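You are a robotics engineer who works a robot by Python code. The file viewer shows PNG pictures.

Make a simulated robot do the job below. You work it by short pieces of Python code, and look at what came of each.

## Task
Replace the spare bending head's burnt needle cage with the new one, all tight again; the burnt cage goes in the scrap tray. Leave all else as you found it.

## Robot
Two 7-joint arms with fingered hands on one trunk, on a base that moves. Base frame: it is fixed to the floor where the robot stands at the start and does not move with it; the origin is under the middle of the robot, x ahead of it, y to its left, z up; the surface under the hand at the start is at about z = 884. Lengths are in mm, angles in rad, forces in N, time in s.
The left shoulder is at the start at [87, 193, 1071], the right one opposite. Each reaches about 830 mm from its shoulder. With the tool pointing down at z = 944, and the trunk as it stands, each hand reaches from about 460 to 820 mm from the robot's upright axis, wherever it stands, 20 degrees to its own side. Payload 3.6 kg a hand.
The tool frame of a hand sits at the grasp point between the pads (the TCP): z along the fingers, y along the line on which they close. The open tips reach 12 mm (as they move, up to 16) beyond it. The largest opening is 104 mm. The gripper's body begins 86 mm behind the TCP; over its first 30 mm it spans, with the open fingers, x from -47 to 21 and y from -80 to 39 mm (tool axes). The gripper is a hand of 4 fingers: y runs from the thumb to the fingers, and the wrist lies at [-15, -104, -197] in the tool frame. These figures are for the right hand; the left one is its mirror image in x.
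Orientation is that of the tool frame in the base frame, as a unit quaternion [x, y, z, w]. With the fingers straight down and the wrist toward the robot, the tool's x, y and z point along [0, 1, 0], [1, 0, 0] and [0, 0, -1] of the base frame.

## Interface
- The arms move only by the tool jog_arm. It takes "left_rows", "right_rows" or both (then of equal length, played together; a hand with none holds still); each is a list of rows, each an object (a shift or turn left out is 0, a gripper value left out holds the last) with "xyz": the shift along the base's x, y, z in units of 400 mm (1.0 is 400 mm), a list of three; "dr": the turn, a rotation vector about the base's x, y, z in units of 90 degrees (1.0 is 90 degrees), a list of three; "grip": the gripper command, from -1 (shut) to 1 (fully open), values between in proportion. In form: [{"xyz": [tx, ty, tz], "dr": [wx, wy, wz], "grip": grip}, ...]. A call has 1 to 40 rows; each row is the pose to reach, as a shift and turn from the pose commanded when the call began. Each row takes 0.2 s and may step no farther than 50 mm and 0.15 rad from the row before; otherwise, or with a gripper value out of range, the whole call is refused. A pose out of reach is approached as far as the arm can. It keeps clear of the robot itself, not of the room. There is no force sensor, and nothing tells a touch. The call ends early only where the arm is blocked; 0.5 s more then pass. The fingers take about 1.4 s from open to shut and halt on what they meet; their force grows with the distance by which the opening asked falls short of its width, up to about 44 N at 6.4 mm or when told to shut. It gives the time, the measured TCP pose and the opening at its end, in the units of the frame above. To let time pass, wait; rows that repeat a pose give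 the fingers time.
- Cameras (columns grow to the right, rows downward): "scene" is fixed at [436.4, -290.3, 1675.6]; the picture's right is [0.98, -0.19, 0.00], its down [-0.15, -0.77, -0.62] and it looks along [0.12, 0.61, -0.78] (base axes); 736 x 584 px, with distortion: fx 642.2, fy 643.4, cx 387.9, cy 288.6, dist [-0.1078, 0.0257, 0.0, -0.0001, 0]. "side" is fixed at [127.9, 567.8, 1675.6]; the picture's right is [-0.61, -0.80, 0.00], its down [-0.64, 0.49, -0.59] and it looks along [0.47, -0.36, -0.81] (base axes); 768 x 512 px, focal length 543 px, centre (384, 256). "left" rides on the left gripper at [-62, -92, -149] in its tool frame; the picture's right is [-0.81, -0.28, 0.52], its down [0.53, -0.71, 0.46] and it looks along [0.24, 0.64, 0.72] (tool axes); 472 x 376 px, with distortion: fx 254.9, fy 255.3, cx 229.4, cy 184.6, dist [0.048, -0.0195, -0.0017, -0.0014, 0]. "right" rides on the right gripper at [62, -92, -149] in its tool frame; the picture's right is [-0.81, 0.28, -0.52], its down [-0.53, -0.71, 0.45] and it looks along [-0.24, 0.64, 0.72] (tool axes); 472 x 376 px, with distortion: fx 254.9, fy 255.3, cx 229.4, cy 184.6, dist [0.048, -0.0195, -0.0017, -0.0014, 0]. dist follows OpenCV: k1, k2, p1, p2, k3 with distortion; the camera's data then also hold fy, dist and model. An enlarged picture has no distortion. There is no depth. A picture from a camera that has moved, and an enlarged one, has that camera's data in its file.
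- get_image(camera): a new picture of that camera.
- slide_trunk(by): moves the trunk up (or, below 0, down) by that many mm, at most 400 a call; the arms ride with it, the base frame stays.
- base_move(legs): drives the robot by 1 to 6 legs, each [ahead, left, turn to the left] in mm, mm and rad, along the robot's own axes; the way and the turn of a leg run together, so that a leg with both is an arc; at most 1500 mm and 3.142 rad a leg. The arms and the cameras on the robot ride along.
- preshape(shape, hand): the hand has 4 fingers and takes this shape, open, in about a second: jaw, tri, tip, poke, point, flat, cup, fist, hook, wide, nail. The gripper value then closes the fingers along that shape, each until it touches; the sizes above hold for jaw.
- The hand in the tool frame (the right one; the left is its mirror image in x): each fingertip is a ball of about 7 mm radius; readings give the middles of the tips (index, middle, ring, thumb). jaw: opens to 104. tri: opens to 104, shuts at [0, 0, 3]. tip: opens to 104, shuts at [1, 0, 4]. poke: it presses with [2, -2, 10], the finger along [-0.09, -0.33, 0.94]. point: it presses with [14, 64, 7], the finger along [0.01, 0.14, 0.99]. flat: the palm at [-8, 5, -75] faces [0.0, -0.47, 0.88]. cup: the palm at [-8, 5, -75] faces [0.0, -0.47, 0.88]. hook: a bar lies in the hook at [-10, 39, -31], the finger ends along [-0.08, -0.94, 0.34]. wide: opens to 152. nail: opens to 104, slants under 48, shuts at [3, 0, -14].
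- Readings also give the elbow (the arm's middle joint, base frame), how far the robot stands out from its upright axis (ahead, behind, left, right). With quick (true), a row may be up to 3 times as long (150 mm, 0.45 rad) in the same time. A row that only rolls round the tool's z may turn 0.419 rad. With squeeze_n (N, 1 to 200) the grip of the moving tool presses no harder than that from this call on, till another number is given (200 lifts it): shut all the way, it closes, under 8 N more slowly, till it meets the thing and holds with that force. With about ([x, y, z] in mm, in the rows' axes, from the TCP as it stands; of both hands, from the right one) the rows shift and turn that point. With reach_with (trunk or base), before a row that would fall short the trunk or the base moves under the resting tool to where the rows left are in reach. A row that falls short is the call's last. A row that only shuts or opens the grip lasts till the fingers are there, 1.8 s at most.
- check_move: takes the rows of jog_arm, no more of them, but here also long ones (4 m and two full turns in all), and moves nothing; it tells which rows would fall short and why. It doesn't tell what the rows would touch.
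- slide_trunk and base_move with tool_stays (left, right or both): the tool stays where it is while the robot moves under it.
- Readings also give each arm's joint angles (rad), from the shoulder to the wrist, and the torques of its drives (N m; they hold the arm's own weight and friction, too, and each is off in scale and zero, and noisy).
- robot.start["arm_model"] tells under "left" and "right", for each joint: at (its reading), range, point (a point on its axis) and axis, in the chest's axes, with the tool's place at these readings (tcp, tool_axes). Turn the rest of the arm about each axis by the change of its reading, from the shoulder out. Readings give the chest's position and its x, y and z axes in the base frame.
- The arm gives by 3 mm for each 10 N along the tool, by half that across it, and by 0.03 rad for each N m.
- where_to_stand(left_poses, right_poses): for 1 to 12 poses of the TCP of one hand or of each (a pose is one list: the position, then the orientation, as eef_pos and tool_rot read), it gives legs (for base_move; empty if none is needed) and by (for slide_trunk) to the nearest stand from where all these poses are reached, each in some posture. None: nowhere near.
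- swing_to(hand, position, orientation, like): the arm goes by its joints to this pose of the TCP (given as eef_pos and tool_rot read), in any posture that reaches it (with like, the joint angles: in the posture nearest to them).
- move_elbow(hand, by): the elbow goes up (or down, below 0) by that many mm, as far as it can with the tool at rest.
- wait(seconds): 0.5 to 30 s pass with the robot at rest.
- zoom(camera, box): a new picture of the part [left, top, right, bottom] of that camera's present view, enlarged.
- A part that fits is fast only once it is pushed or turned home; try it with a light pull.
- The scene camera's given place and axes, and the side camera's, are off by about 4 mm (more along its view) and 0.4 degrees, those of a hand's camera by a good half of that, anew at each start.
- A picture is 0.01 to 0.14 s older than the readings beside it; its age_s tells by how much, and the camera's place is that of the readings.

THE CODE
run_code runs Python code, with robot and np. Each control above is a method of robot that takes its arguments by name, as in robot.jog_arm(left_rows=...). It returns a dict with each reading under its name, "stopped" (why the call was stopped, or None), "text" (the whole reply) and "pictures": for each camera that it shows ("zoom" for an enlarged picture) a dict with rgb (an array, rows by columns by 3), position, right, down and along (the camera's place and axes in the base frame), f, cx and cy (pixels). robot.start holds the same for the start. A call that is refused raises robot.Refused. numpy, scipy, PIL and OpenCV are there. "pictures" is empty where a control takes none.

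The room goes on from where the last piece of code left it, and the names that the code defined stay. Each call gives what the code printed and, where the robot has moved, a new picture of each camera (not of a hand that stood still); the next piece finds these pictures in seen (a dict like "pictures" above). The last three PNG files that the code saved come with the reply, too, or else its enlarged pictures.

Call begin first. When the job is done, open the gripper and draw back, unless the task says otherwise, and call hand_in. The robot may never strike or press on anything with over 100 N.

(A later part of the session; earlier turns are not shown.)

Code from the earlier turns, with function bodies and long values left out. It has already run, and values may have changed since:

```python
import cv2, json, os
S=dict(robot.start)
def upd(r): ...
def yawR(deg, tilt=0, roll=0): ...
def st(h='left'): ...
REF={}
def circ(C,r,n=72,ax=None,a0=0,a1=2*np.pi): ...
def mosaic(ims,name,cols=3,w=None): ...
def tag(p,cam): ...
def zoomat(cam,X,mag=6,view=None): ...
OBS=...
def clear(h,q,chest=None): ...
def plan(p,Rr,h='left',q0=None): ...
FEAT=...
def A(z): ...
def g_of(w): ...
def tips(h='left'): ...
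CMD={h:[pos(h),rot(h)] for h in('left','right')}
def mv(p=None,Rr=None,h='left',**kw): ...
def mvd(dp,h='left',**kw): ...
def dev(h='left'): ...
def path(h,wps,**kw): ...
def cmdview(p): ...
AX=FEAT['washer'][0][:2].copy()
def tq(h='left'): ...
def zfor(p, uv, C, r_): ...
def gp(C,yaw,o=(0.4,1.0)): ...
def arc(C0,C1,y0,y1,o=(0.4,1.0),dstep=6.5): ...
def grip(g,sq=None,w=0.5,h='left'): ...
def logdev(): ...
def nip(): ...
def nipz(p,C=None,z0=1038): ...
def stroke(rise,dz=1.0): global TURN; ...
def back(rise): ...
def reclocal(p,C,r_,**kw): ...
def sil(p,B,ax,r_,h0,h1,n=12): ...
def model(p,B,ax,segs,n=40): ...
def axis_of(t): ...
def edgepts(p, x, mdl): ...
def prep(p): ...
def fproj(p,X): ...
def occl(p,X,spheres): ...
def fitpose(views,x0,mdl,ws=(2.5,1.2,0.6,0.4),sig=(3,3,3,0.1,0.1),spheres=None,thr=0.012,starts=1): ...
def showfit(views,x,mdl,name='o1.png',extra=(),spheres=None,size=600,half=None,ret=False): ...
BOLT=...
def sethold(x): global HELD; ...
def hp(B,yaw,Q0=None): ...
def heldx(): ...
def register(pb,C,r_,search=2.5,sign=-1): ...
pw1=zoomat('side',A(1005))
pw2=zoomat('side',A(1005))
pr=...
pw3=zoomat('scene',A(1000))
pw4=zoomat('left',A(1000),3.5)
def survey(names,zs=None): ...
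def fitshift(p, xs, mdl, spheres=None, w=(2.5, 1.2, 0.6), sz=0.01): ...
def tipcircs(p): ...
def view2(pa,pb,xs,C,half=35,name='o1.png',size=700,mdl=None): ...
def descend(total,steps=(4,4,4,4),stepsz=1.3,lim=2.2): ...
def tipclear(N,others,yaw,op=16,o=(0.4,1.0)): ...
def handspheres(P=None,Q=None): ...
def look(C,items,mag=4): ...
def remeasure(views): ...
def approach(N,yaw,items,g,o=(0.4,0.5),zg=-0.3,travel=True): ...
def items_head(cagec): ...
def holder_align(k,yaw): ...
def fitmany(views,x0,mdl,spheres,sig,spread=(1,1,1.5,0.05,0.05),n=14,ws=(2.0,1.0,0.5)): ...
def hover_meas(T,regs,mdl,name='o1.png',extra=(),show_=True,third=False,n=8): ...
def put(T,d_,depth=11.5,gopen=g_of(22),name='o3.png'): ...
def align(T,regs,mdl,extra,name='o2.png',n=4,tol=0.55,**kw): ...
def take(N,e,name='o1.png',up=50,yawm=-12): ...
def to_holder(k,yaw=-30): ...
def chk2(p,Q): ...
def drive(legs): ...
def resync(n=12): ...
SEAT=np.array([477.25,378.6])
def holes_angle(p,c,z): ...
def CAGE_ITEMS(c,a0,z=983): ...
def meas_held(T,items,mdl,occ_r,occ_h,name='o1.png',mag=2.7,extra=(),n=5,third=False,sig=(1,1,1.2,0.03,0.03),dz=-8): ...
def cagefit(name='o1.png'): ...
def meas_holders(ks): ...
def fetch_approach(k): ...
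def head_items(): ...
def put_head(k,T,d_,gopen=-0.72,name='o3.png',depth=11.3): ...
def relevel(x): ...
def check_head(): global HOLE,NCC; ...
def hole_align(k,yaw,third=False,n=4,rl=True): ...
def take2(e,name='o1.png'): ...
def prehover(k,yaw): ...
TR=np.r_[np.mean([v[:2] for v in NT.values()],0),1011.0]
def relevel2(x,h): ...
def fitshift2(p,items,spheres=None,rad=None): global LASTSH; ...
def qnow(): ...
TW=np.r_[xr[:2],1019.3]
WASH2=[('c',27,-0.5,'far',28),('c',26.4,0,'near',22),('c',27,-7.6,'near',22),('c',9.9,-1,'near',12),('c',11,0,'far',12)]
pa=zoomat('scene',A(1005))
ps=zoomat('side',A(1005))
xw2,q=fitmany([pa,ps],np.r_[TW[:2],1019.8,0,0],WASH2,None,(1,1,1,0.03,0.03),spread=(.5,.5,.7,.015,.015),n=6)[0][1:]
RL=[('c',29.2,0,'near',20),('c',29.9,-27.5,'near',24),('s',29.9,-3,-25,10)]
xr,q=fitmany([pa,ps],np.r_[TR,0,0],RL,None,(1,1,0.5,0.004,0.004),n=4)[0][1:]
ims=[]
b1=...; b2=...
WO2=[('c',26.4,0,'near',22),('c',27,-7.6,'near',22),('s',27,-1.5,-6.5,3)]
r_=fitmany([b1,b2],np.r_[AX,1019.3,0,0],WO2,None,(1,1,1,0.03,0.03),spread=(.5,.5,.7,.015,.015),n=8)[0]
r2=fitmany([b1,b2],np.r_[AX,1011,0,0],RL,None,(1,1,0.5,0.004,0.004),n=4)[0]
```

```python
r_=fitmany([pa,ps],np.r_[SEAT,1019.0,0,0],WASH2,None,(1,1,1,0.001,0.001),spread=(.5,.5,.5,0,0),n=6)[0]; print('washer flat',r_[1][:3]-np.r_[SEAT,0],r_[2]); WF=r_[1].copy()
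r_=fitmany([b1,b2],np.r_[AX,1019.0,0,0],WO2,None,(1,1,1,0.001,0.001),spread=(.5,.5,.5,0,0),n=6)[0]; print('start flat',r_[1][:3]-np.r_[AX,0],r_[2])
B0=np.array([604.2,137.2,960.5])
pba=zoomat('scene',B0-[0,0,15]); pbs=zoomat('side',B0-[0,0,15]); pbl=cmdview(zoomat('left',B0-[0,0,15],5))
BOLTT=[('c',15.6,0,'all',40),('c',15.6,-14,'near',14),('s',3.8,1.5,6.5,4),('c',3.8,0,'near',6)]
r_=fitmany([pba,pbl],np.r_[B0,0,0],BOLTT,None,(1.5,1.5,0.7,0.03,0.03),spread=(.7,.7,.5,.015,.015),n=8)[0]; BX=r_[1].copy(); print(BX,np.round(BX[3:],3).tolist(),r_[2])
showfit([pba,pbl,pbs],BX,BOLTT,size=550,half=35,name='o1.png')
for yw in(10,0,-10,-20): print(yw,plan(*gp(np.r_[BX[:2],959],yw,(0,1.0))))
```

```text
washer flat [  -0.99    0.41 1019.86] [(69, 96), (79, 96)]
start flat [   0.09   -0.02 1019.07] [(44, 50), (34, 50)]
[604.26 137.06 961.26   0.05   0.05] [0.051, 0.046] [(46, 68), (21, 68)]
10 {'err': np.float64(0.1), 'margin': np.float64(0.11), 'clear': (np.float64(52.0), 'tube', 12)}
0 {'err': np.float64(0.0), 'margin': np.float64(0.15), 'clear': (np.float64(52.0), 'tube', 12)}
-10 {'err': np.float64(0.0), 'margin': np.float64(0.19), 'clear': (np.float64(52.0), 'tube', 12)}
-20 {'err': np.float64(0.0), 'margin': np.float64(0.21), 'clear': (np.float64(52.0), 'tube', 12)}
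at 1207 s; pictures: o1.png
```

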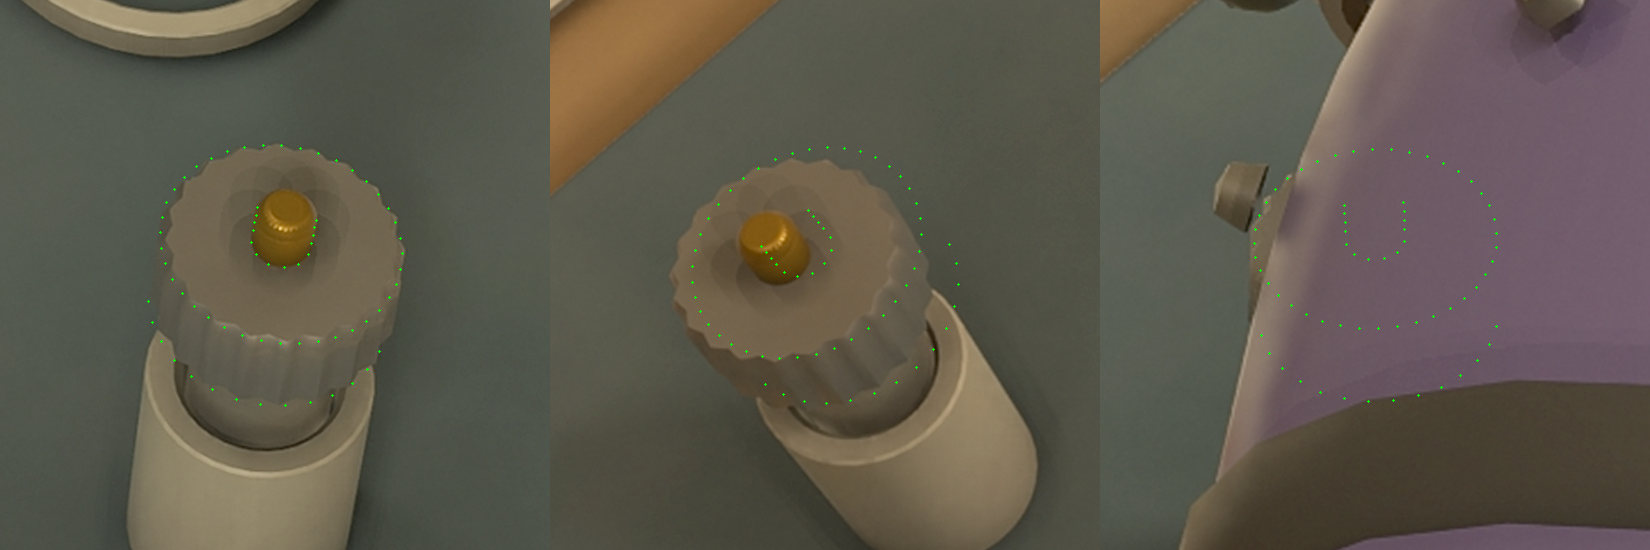

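```python
for nm,vs,C in(('now',[pa,ps],SEAT),('start',[b1,b2],AX)):
    for sg in((1,1,1,0.001,0.001),(1,1,1,0.03,0.03)):
        r_=fitmany(vs,np.r_[C,1019.3,0,0],WO2,None,sg,spread=(.5,.5,.5,0,0),n=8)[0]; print(nm,r_[1][:3]-np.r_[C,0],np.round(r_[1][3:],3).tolist(),r_[2])
mv((480,330,1100),yawR(-10),step=25); upd(robot.wait(seconds=0.5))
pba=zoomat('scene',B0-[0,0,15]); pbs=zoomat('side',B0-[0,0,15])
r_=fitmany([pba,pbs],np.r_[B0,0,0],BOLTT,None,(1.5,1.5,0.7,0.03,0.03),spread=(.7,.7,.5,.015,.015),n=8)[0]; BX=r_[1].copy(); print(BX,np.round(BX[3:],3).tolist(),r_[2])
showfit([pba,pbs],BX,BOLTT,size=550,half=35,name='o1.png')
pa2=zoomat('scene',A(1005))
# side by side, same window: start and now
ims=showfit([b1,pa2],np.r_[AX,1019.0,0,0],WO2,size=700,half=36,ret=True); mosaic(ims,'o2.png',2)
```

```text
now [  -1.03    0.38 1019.05] [-0.0, -0.001] [(44, 50), (43, 50)]
now [  -1.07    0.41 1019.3 ] [-0.007, -0.018] [(45, 50), (43, 50)]
start [   0.09   -0.01 1019.07] [0.0, -0.0] [(44, 50), (34, 50)]
start [   0.15    0.04 1018.83] [0.025, 0.019] [(43, 50), (43, 50)]
[604.62 137.91 960.31   0.02   0.07] [0.022, 0.073] [(43, 68), (17, 68)]
at 1209 s; pictures: scene, left, side, o1.png, o2.png
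```

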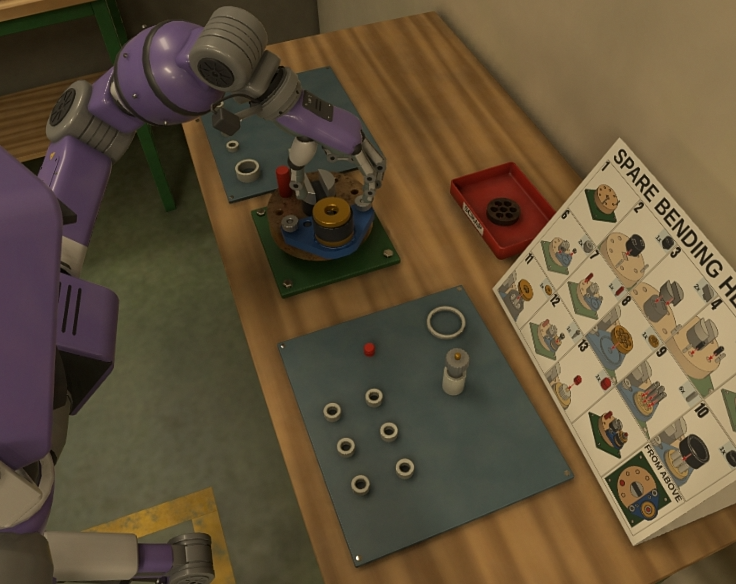

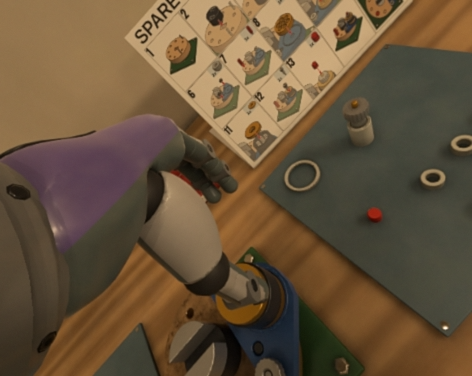

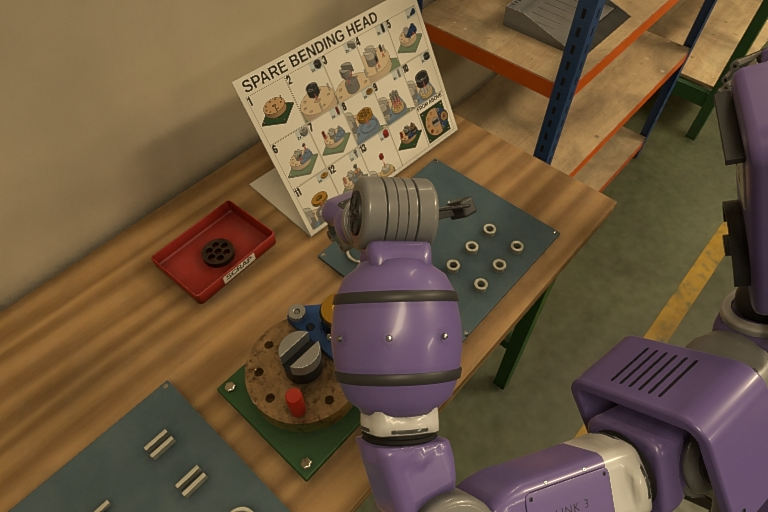

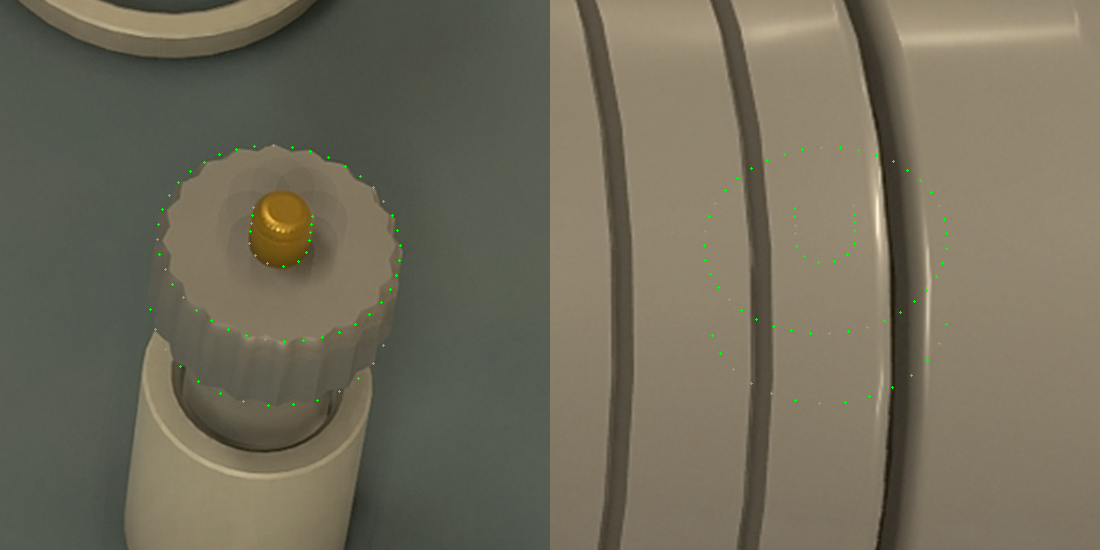

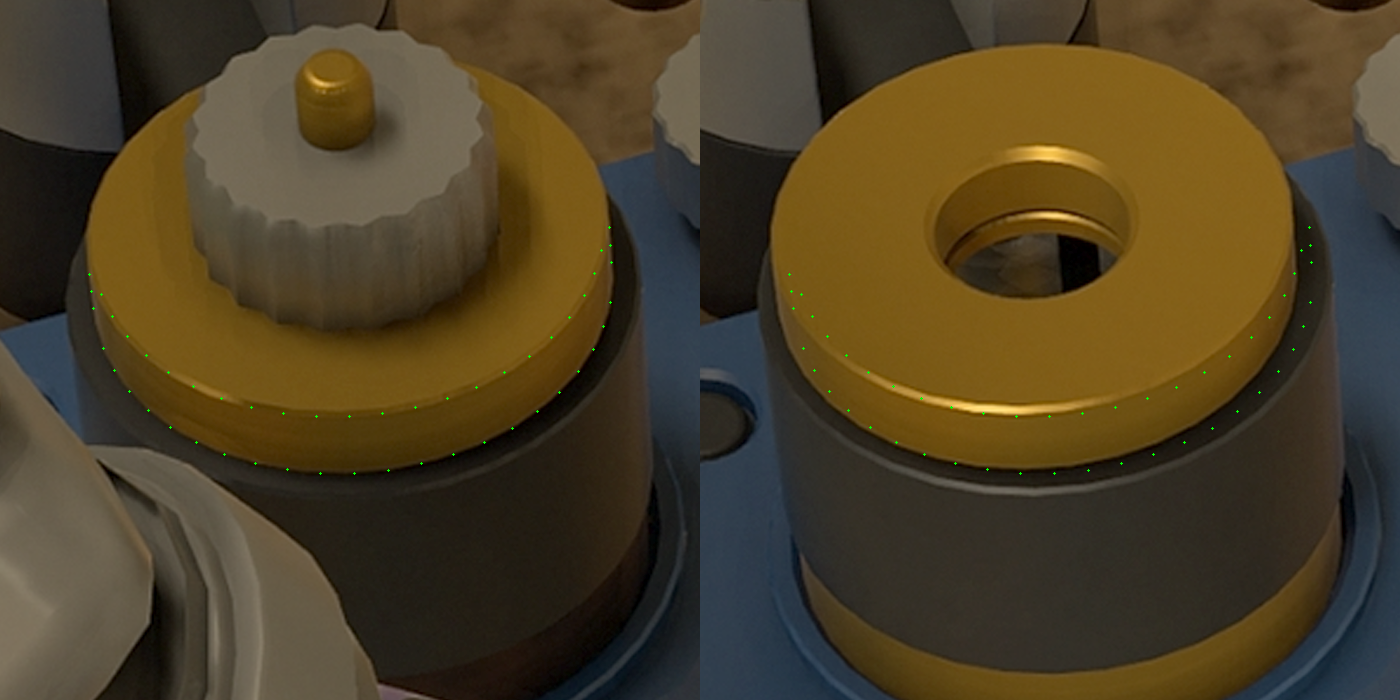

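```python
r_=fitmany([pba],np.r_[B0,0,0],BOLTT,None,(1.5,1.5,0.05,0.015,0.015),spread=(.7,.7,0,.01,.01),n=8)[0]; BX=r_[1].copy(); print(BX,np.round(BX[3:],3).tolist(),r_[2], FEAT.get('tube'))
OBS['roller']=[477,378,31,1020]
grip(g_of(50),12,w=0)
BC_=np.r_[BX[:2],958.3]; o_=(0.2,0.3)
path('left',[gp(np.r_[BC_[:2],1090],-10,o_)+(25,),gp(BC_+[0,0,55],-10,o_)+(18,),gp(BC_+[0,0,28],-10,o_)+(6,)]); mv(*gp(BC_+[0,0,20],-10,o_),step=2); print(clear('left',qnow()))
bitems=[(BX,BOLTT)]
FSRAD=2.5
pa,pb,e=look(BX[:3],bitems,mag=3)
view2(pa,pb,[BX],BX[:3],half=45,size=600,mdl=BOLTT)
```

```text
[604.5  137.65 960.5   -0.     0.02] [-0.0, 0.024] [(35, 68)] [array([604.2 , 137.18, 927.58]), 15.3]
grip 48.1 [ -9.1  31.8   3.8   8.9  30.8   3.7  -0.7 -31.3   3.9] dev [ 2.2  -0.2   1.   -4.1   1.78 -3.97]
(np.float64(71.4), 'tube', 12)
hand off its command by [-0.05  0.85] 0.157 65 dev [0.13 0.99 1.6 ]
at 1216 s; pictures: scene, left, side, o1.png
```

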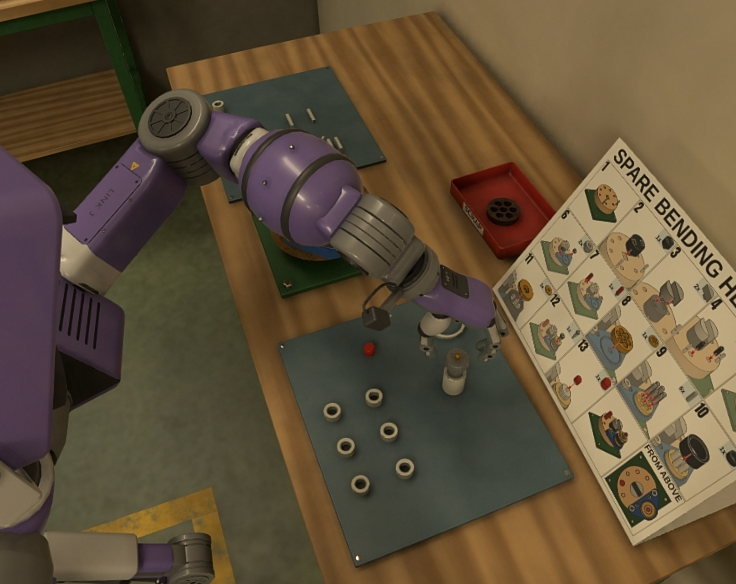

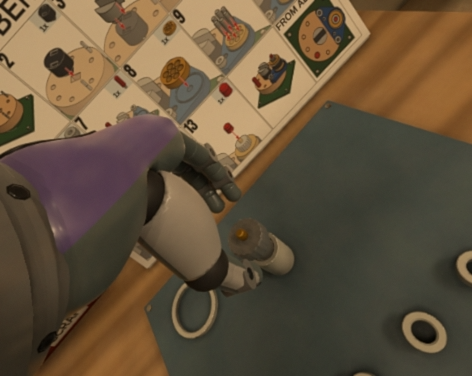

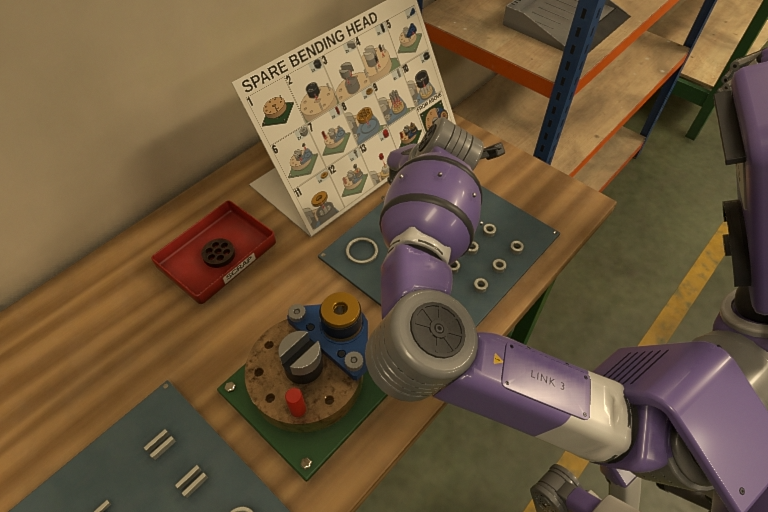

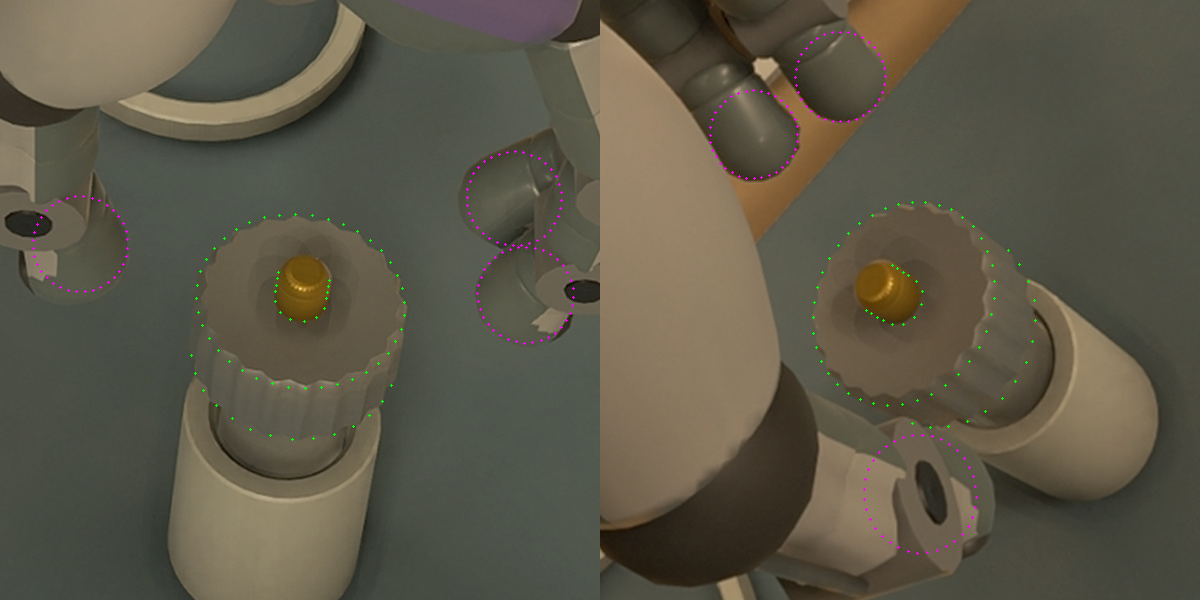

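```python
mv(*gp(BC_+[0,0,7]-0.7*e,-10,o_),step=3); mv(*gp(BC_-0.7*e,-10,o_),step=1.5)
pa,pb,e2=look(BX[:3],bitems,mag=3); ee=e2-0.7*e; print(ee)
assert np.hypot(*ee[:2])<2
if np.hypot(*ee[:2])>0.4: mvd((-0.7*ee[0],-0.7*ee[1],0))
grip(-1,12,w=1.0)
mvd((0,0,10),step=2); print(dev()[:3],tips()[[0,1,3]].ravel())
mvd((0,0,20),step=4); print(dev()[:3],tips()[[0,1,3]].ravel())
mvd((0,0,30),step=6); print(dev()[:3],tips()[[0,1,3]].ravel())
upd(robot.wait(seconds=0.5))
P,Q=CMD['left']; x0=np.r_[P+Q.apply([0.2,0.3,-2.2]),0,0]
pa=zoomat('scene',x0[:3]-[0,0,35]); pb=cmdview(zoomat('left',x0[:3]-[0,0,30],2.8)); hs=handspheres()
_,x,q=fitmany([pa,pb],x0,BOLT,hs,(1.5,1.5,1.2,0.04,0.04),spread=(.7,.7,.7,.02,.02),n=10)[0]; print('in hand',q,x-x0,np.round(x[3:],3).tolist(),'w',S['left_width'])
showfit([pa,pb],x,BOLT,spheres=hs,size=650,name='o1.png')
```

```text
hand off its command by [ 0.45 -0.8 ] 0.139 68 dev [ 1.   -0.21  0.8 ]
[ 0.48 -1.4   0.  ]
grip 24.1 [ -9.1  19.7   4.2   9.6  18.2   4.5   0.1 -20.9   3.2] dev [ 0.74 -0.49 -0.5  -4.1   1.78 -3.97]
[1.34 0.21 0.8 ] [ -9.1  19.7   4.2   9.6  18.2   4.5   0.1 -20.9   3.2]
[ 1.84 -0.59  0.  ] [ -7.6  17.5   4.3   9.6  18.2   4.5   0.1 -20.9   3.2]
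[1.24 1.71 1.9 ] [ -7.6  17.5   4.3   9.6  18.2   4.5   0.1 -20.9   3.2]
in hand [(58, 104), (50, 84)] [-0.54 -0.32  1.56 -0.01  0.01] [-0.013, 0.006] w 23.3
at 1227 s; pictures: scene, left, side, o1.png
```

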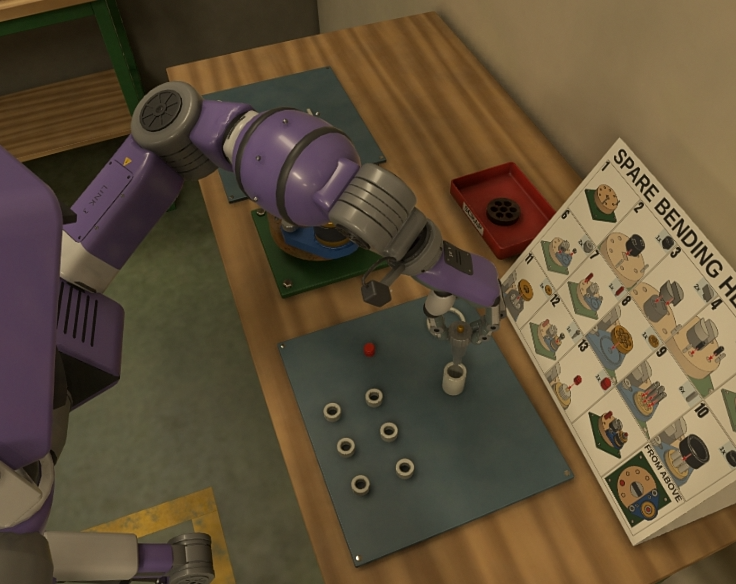

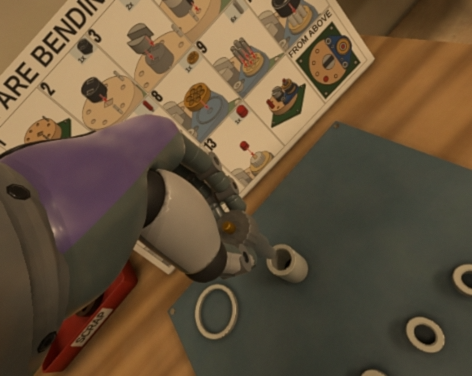

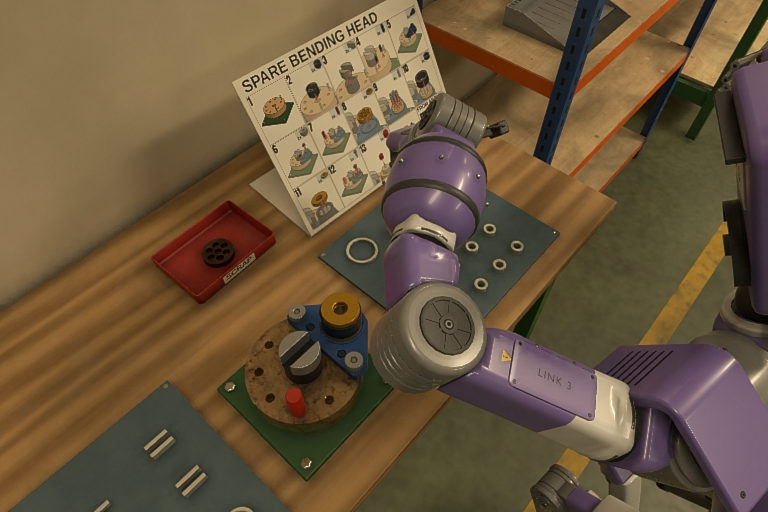

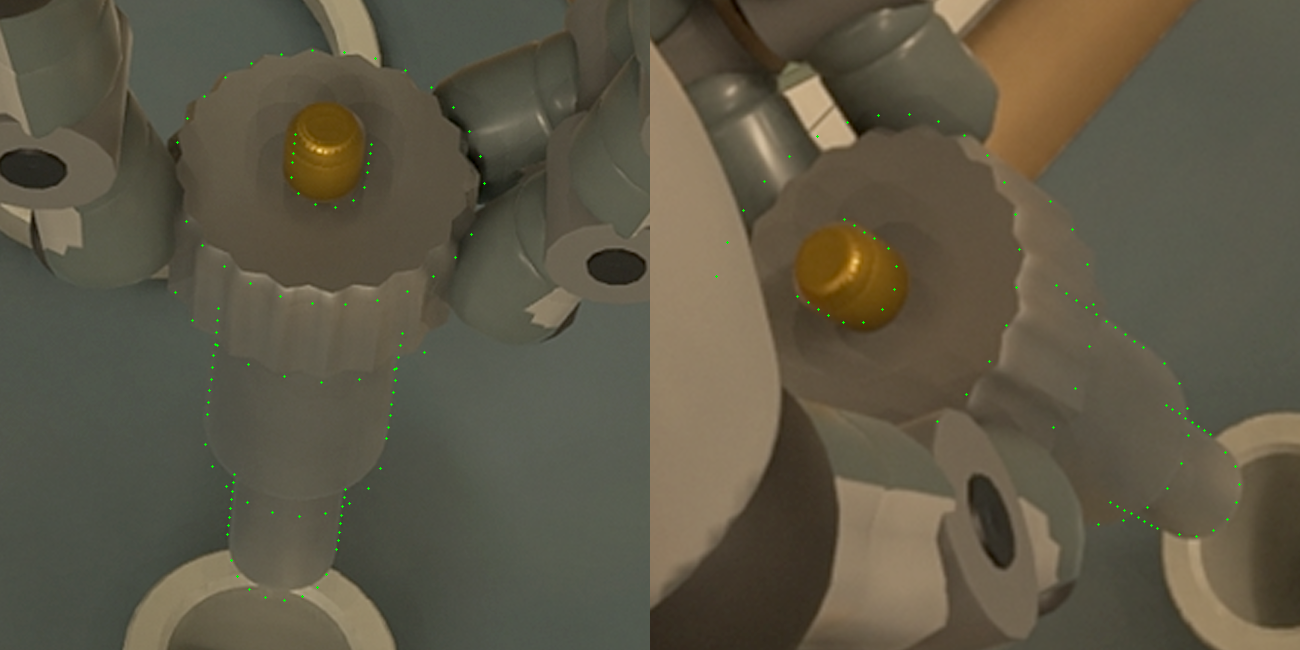

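```python
sethold(np.r_[x0[:3]+[-0.8,0,0.5],0,0])
TB_=np.r_[SEAT,1034.5]
P=CMD['left'][0]
path('left',[(np.r_[P[:2],1125],None,20),hp(TB_+[0,0,92],0)+(20,),hp(TB_+[0,0,74],0)+(5,)]); mv(*hp(TB_+[0,0,68],0),step=2); st()
WF=np.r_[SEAT+[-1.0,0.4],1019.3,0,0]
RF=np.r_[SEAT+[-0.18,0.4],1010.85,0,0]
hb_items=[(WF,WASH2),(RF,RL)]
def meas_bolt(name='o1.png',mdl=None,n=8,mag=2.4,dz=-45,third=False,items=None):
    mdl=BOLT if mdl is None else mdl
    upd(robot.wait(seconds=0.5))
    x0=heldx(); C=x0[:3]+[0,0,dz]
    pa=zoomat('scene',C,5); pb=cmdview(zoomat('left',C,mag)); hs=handspheres(); ax=axis_of(x0[3:])
    occ=[(x0[:3]-ax*h_,16.5) for h_ in(3,11)]+[(x0[:3]-ax*h_,10.5) for h_ in np.arange(15,47,4) if x0[2]-h_>1022]+[(x0[:3]-ax*h_,7) for h_ in np.arange(47,71,3) if x0[2]-h_>1022]
    sh,s_,n_=fitshift2(pb,hb_items if items is None else items,hs+occ); pb['position']=pb['position']-sh
    vs=[pa,pb]+([zoomat('side',C)] if third else []); hs=[(c-sh,r_) for c,r_ in hs]
    _,x,q=fitmany(vs,np.r_[x0[:3]-sh,x0[3:]],mdl,hs,(1,1,1.2,0.03,0.03),spread=(.7,.7,.8,.012,.012),n=n)[0]
    tip=x[:3]-72.5*axis_of(x[3:])
    print('hand off',-sh[:2],round(s_,2),n_,'fit',q,'top-target',x[:3]-TB_,'tip-seat',tip[:2]-SEAT,'tip z',round(tip[2],1),'tilt',np.round(x[3:],3).tolist(),'vs held',x[:3]+sh-x0[:3])
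    showfit(vs,x,mdl,spheres=hs,size=750,extra=[circ(WF[:3],26.7)],name=name)
    return x,tip
FSRAD=2.2
x,tip=meas_bolt()
```

```text
held at [ 0.06 -0.49 -2.7 ] axis [0.0, 0.0, -1.0]
left t 1233.3 pos [ 477.5  379.7 1099.1] yaw -0.3 zax [-0.006, -0.003, -1.0] w 24.1 q [-0.06  1.8   1.31  1.78  1.64 -1.56  0.43]
hand off [-1.1  1.1] 0.34 142 fit [(69, 104), (56, 83)] top-target [-1.02  0.94 68.34] tip-seat [-0.22  0.68] tip z 1030.3 tilt [-0.011, 0.004] vs held [ 0.08 -0.16  0.34]
at 1234 s; pictures: scene, left, side, o1.png
```

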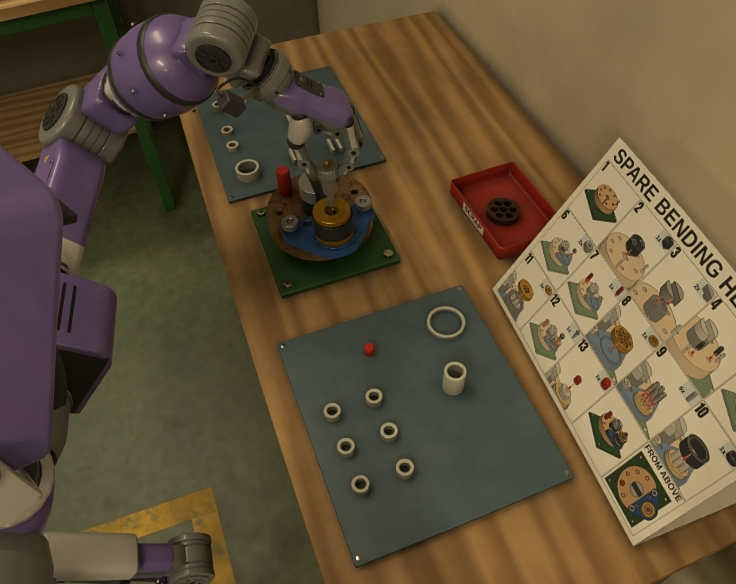

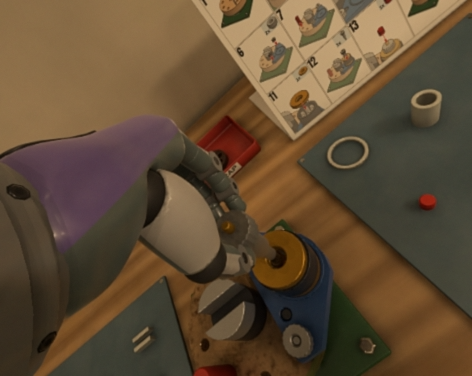

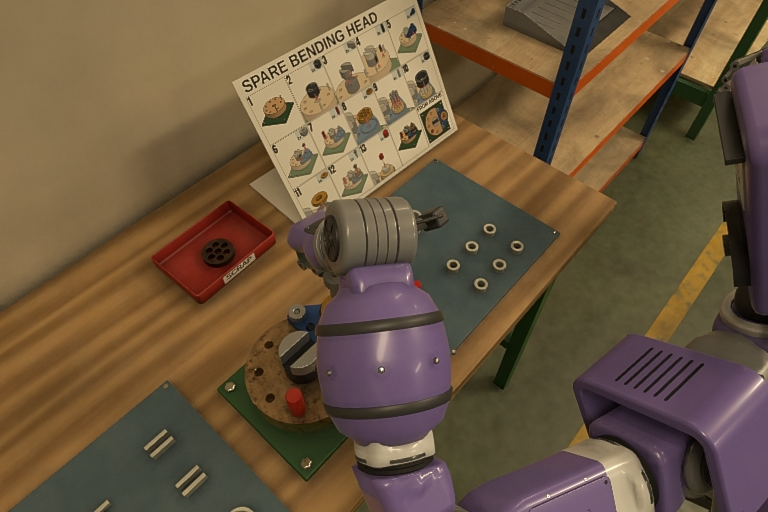

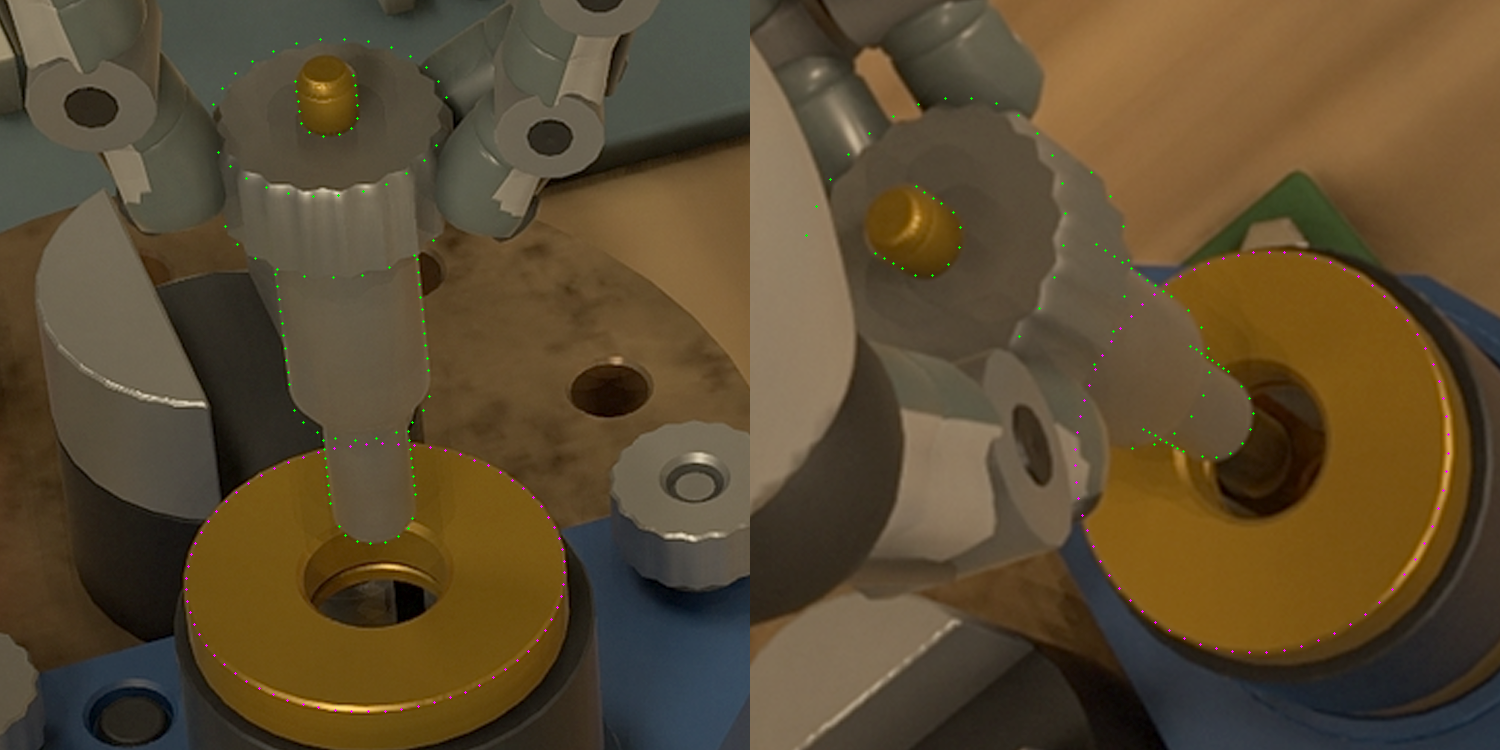

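```python
relevel2(x,72.5)
mvd((0.0,-0.2,-12),step=2.5); mvd((0,0,-12),step=2.5); mvd((0,0,-7),step=1.5); print(dev())
BOLTU=[('c',15.3,0,'all',36),('c',15.6,-14,'near',14),('s',9.5,-24,-44,12),('s',3.8,1.5,6.5,5),('c',3.8,0,'near',8)]
x,tip=meas_bolt(mdl=BOLTU,dz=-32)
```

```text
held at [-0.09 -0.41 -3.04] axis [0.004, -0.011, -1.0]
[ 1.2  -0.29 -0.   -6.5   3.15 -2.79]
hand off [0.05 0.05] 0.33 127 fit [(71, 87), (35, 61)] top-target [ 0.59 -0.6  37.75] tip-seat [ 0.41 -4.27] tip z 999.8 tilt [0.003, 0.051] vs held [-0.34 -0.03  0.4 ]
at 1239 s; pictures: scene, left, side, o1.png
```

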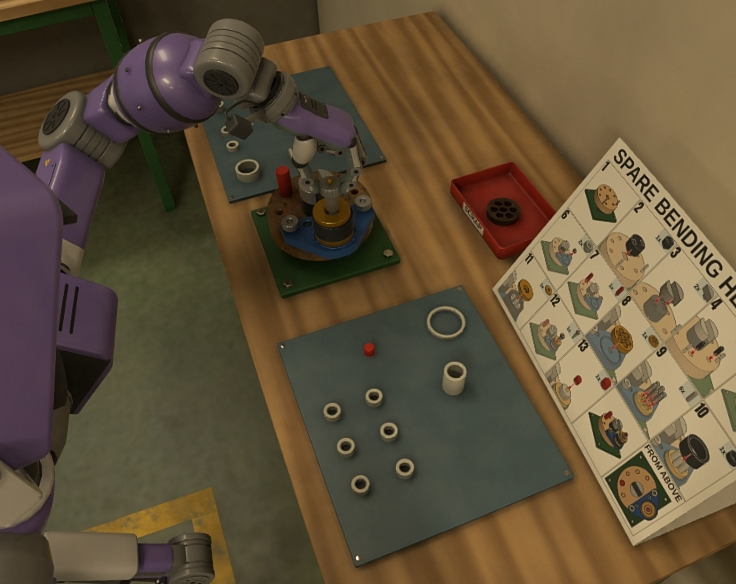

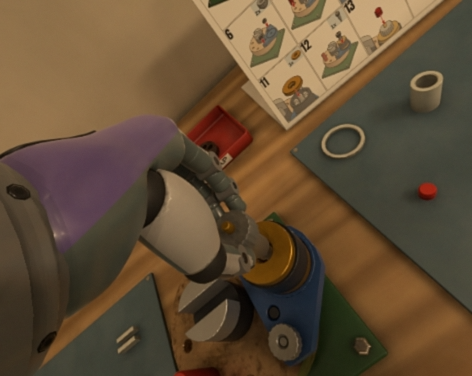

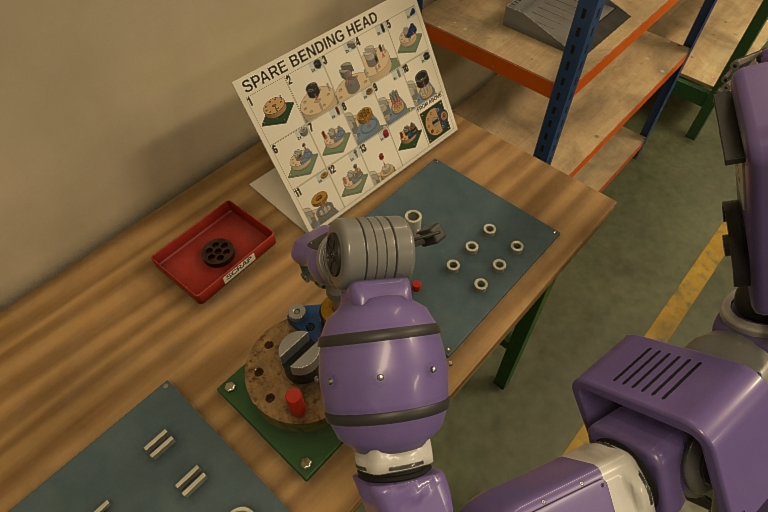

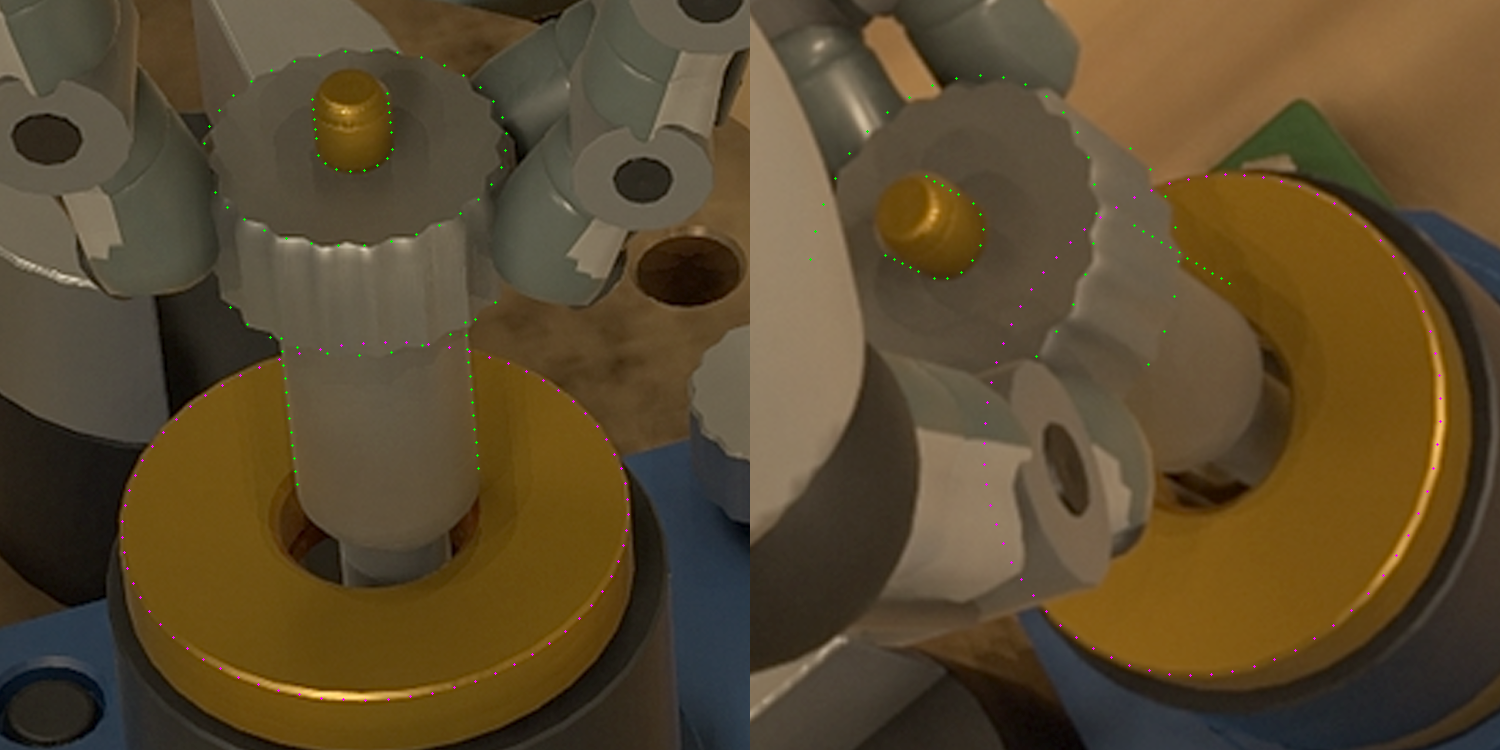

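```python
BOLTU=[('c',14.9,0,'all',30),('s',9.5,-26,-44,14),('c',9.5,-45.8,'near',16),('s',3.9,1.0,6.0,6),('c',3.9,0,'near',10)]
x,tip=meas_bolt(mdl=BOLTU,dz=-32,n=12)
print('shoulder end',(x[:3]-47*axis_of(x[3:]))-np.r_[SEAT,1019.0])
```

```text
hand off [ 0.1 -0. ] 0.33 127 fit [(67, 95), (53, 71)] top-target [ 0.61 -0.57 37.72] tip-seat [ 0.18 -1.66] tip z 999.7 tilt [0.006, 0.015] vs held [-0.37  0.06  0.37]
shoulder end [ 0.33 -1.28  6.22]
at 1239 s; pictures: scene, side, o1.png
```

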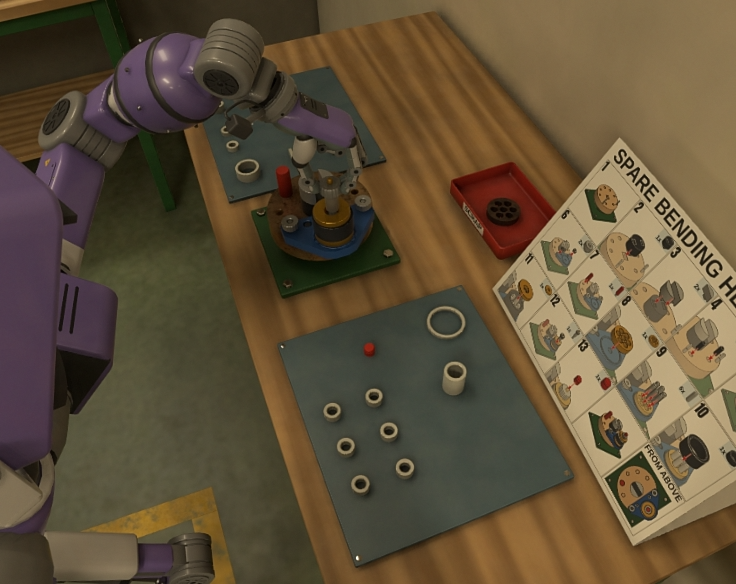

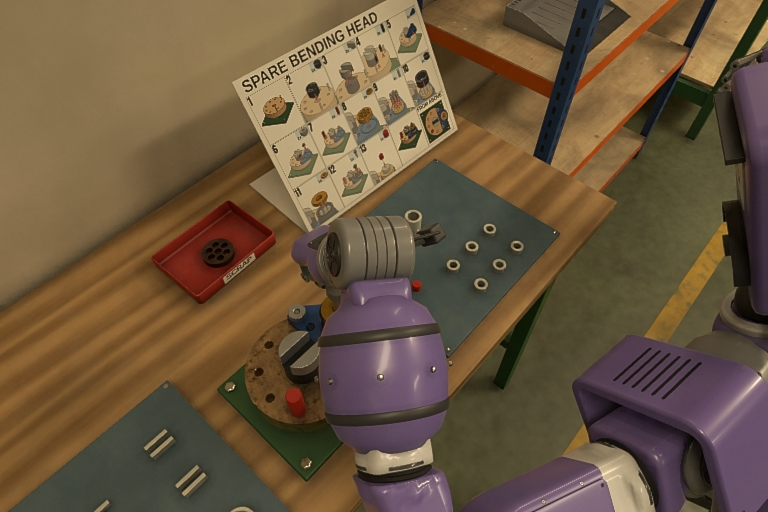

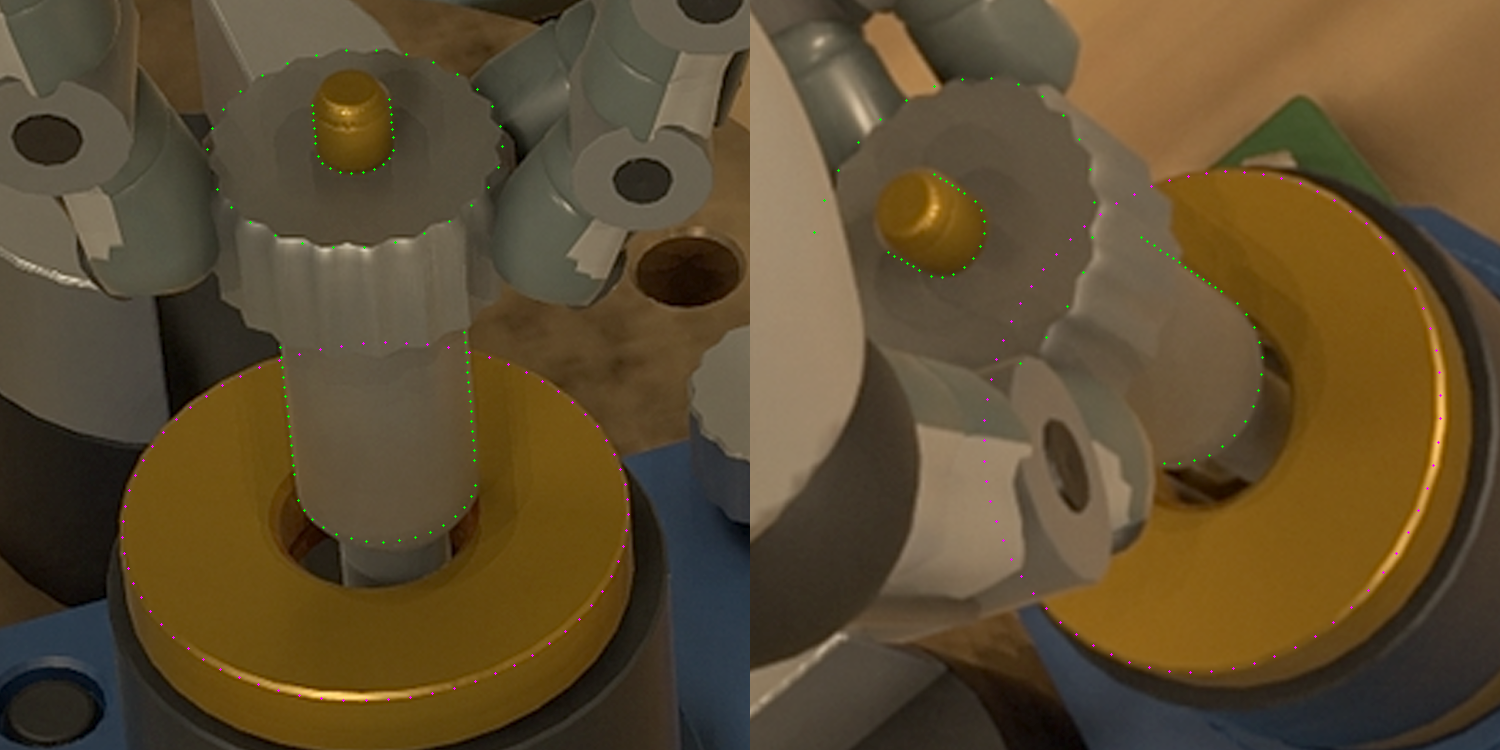

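```python
xs=x.copy(); xs[3:]*=0.7
relevel2(xs,47)
for i in range(3):
    se=(x[:3]-47*axis_of(x[3:]))-np.r_[SEAT+[-0.4,0.2],1019.0]
    if i and np.hypot(*se[:2])<0.5 and se[2]<3.6: break
    mvd((-0.7*se[0],-0.7*se[1],-max(0,min(3.5,se[2]-2.5))),step=1)
    x,tip=meas_bolt(mdl=BOLTU,dz=-32,n=10)
    print('shoulder end',(x[:3]-47*axis_of(x[3:]))-np.r_[SEAT,1019.0])
print(dev())
```

```text
held at [-0.04 -0.78 -3.41] axis [0.014, -0.007, -1.0]
hand off [-0.55 -0.  ] 0.33 126 fit [(67, 95), (57, 71)] top-target [-0.69  0.08 33.96] tip-seat [-0.95 -0.32] tip z 996.0 tilt [0.004, 0.005] vs held [ 0.06  0.11 -0.26]
shoulder end [-0.86 -0.18  2.46]
hand off [-0.5   0.95] 0.33 127 fit [(81, 95), (49, 72)] top-target [-0.52  1.   34.49] tip-seat [-0.29 -0.72] tip z 996.5 tilt [-0.003, 0.024] vs held [-0.14 -0.18  0.27]
shoulder end [-0.37 -0.11  3.  ]
[ 0.27  0.08  1.29 -2.97  4.52 -5.68]
at 1242 s; pictures: scene, left, side, o1.png
```

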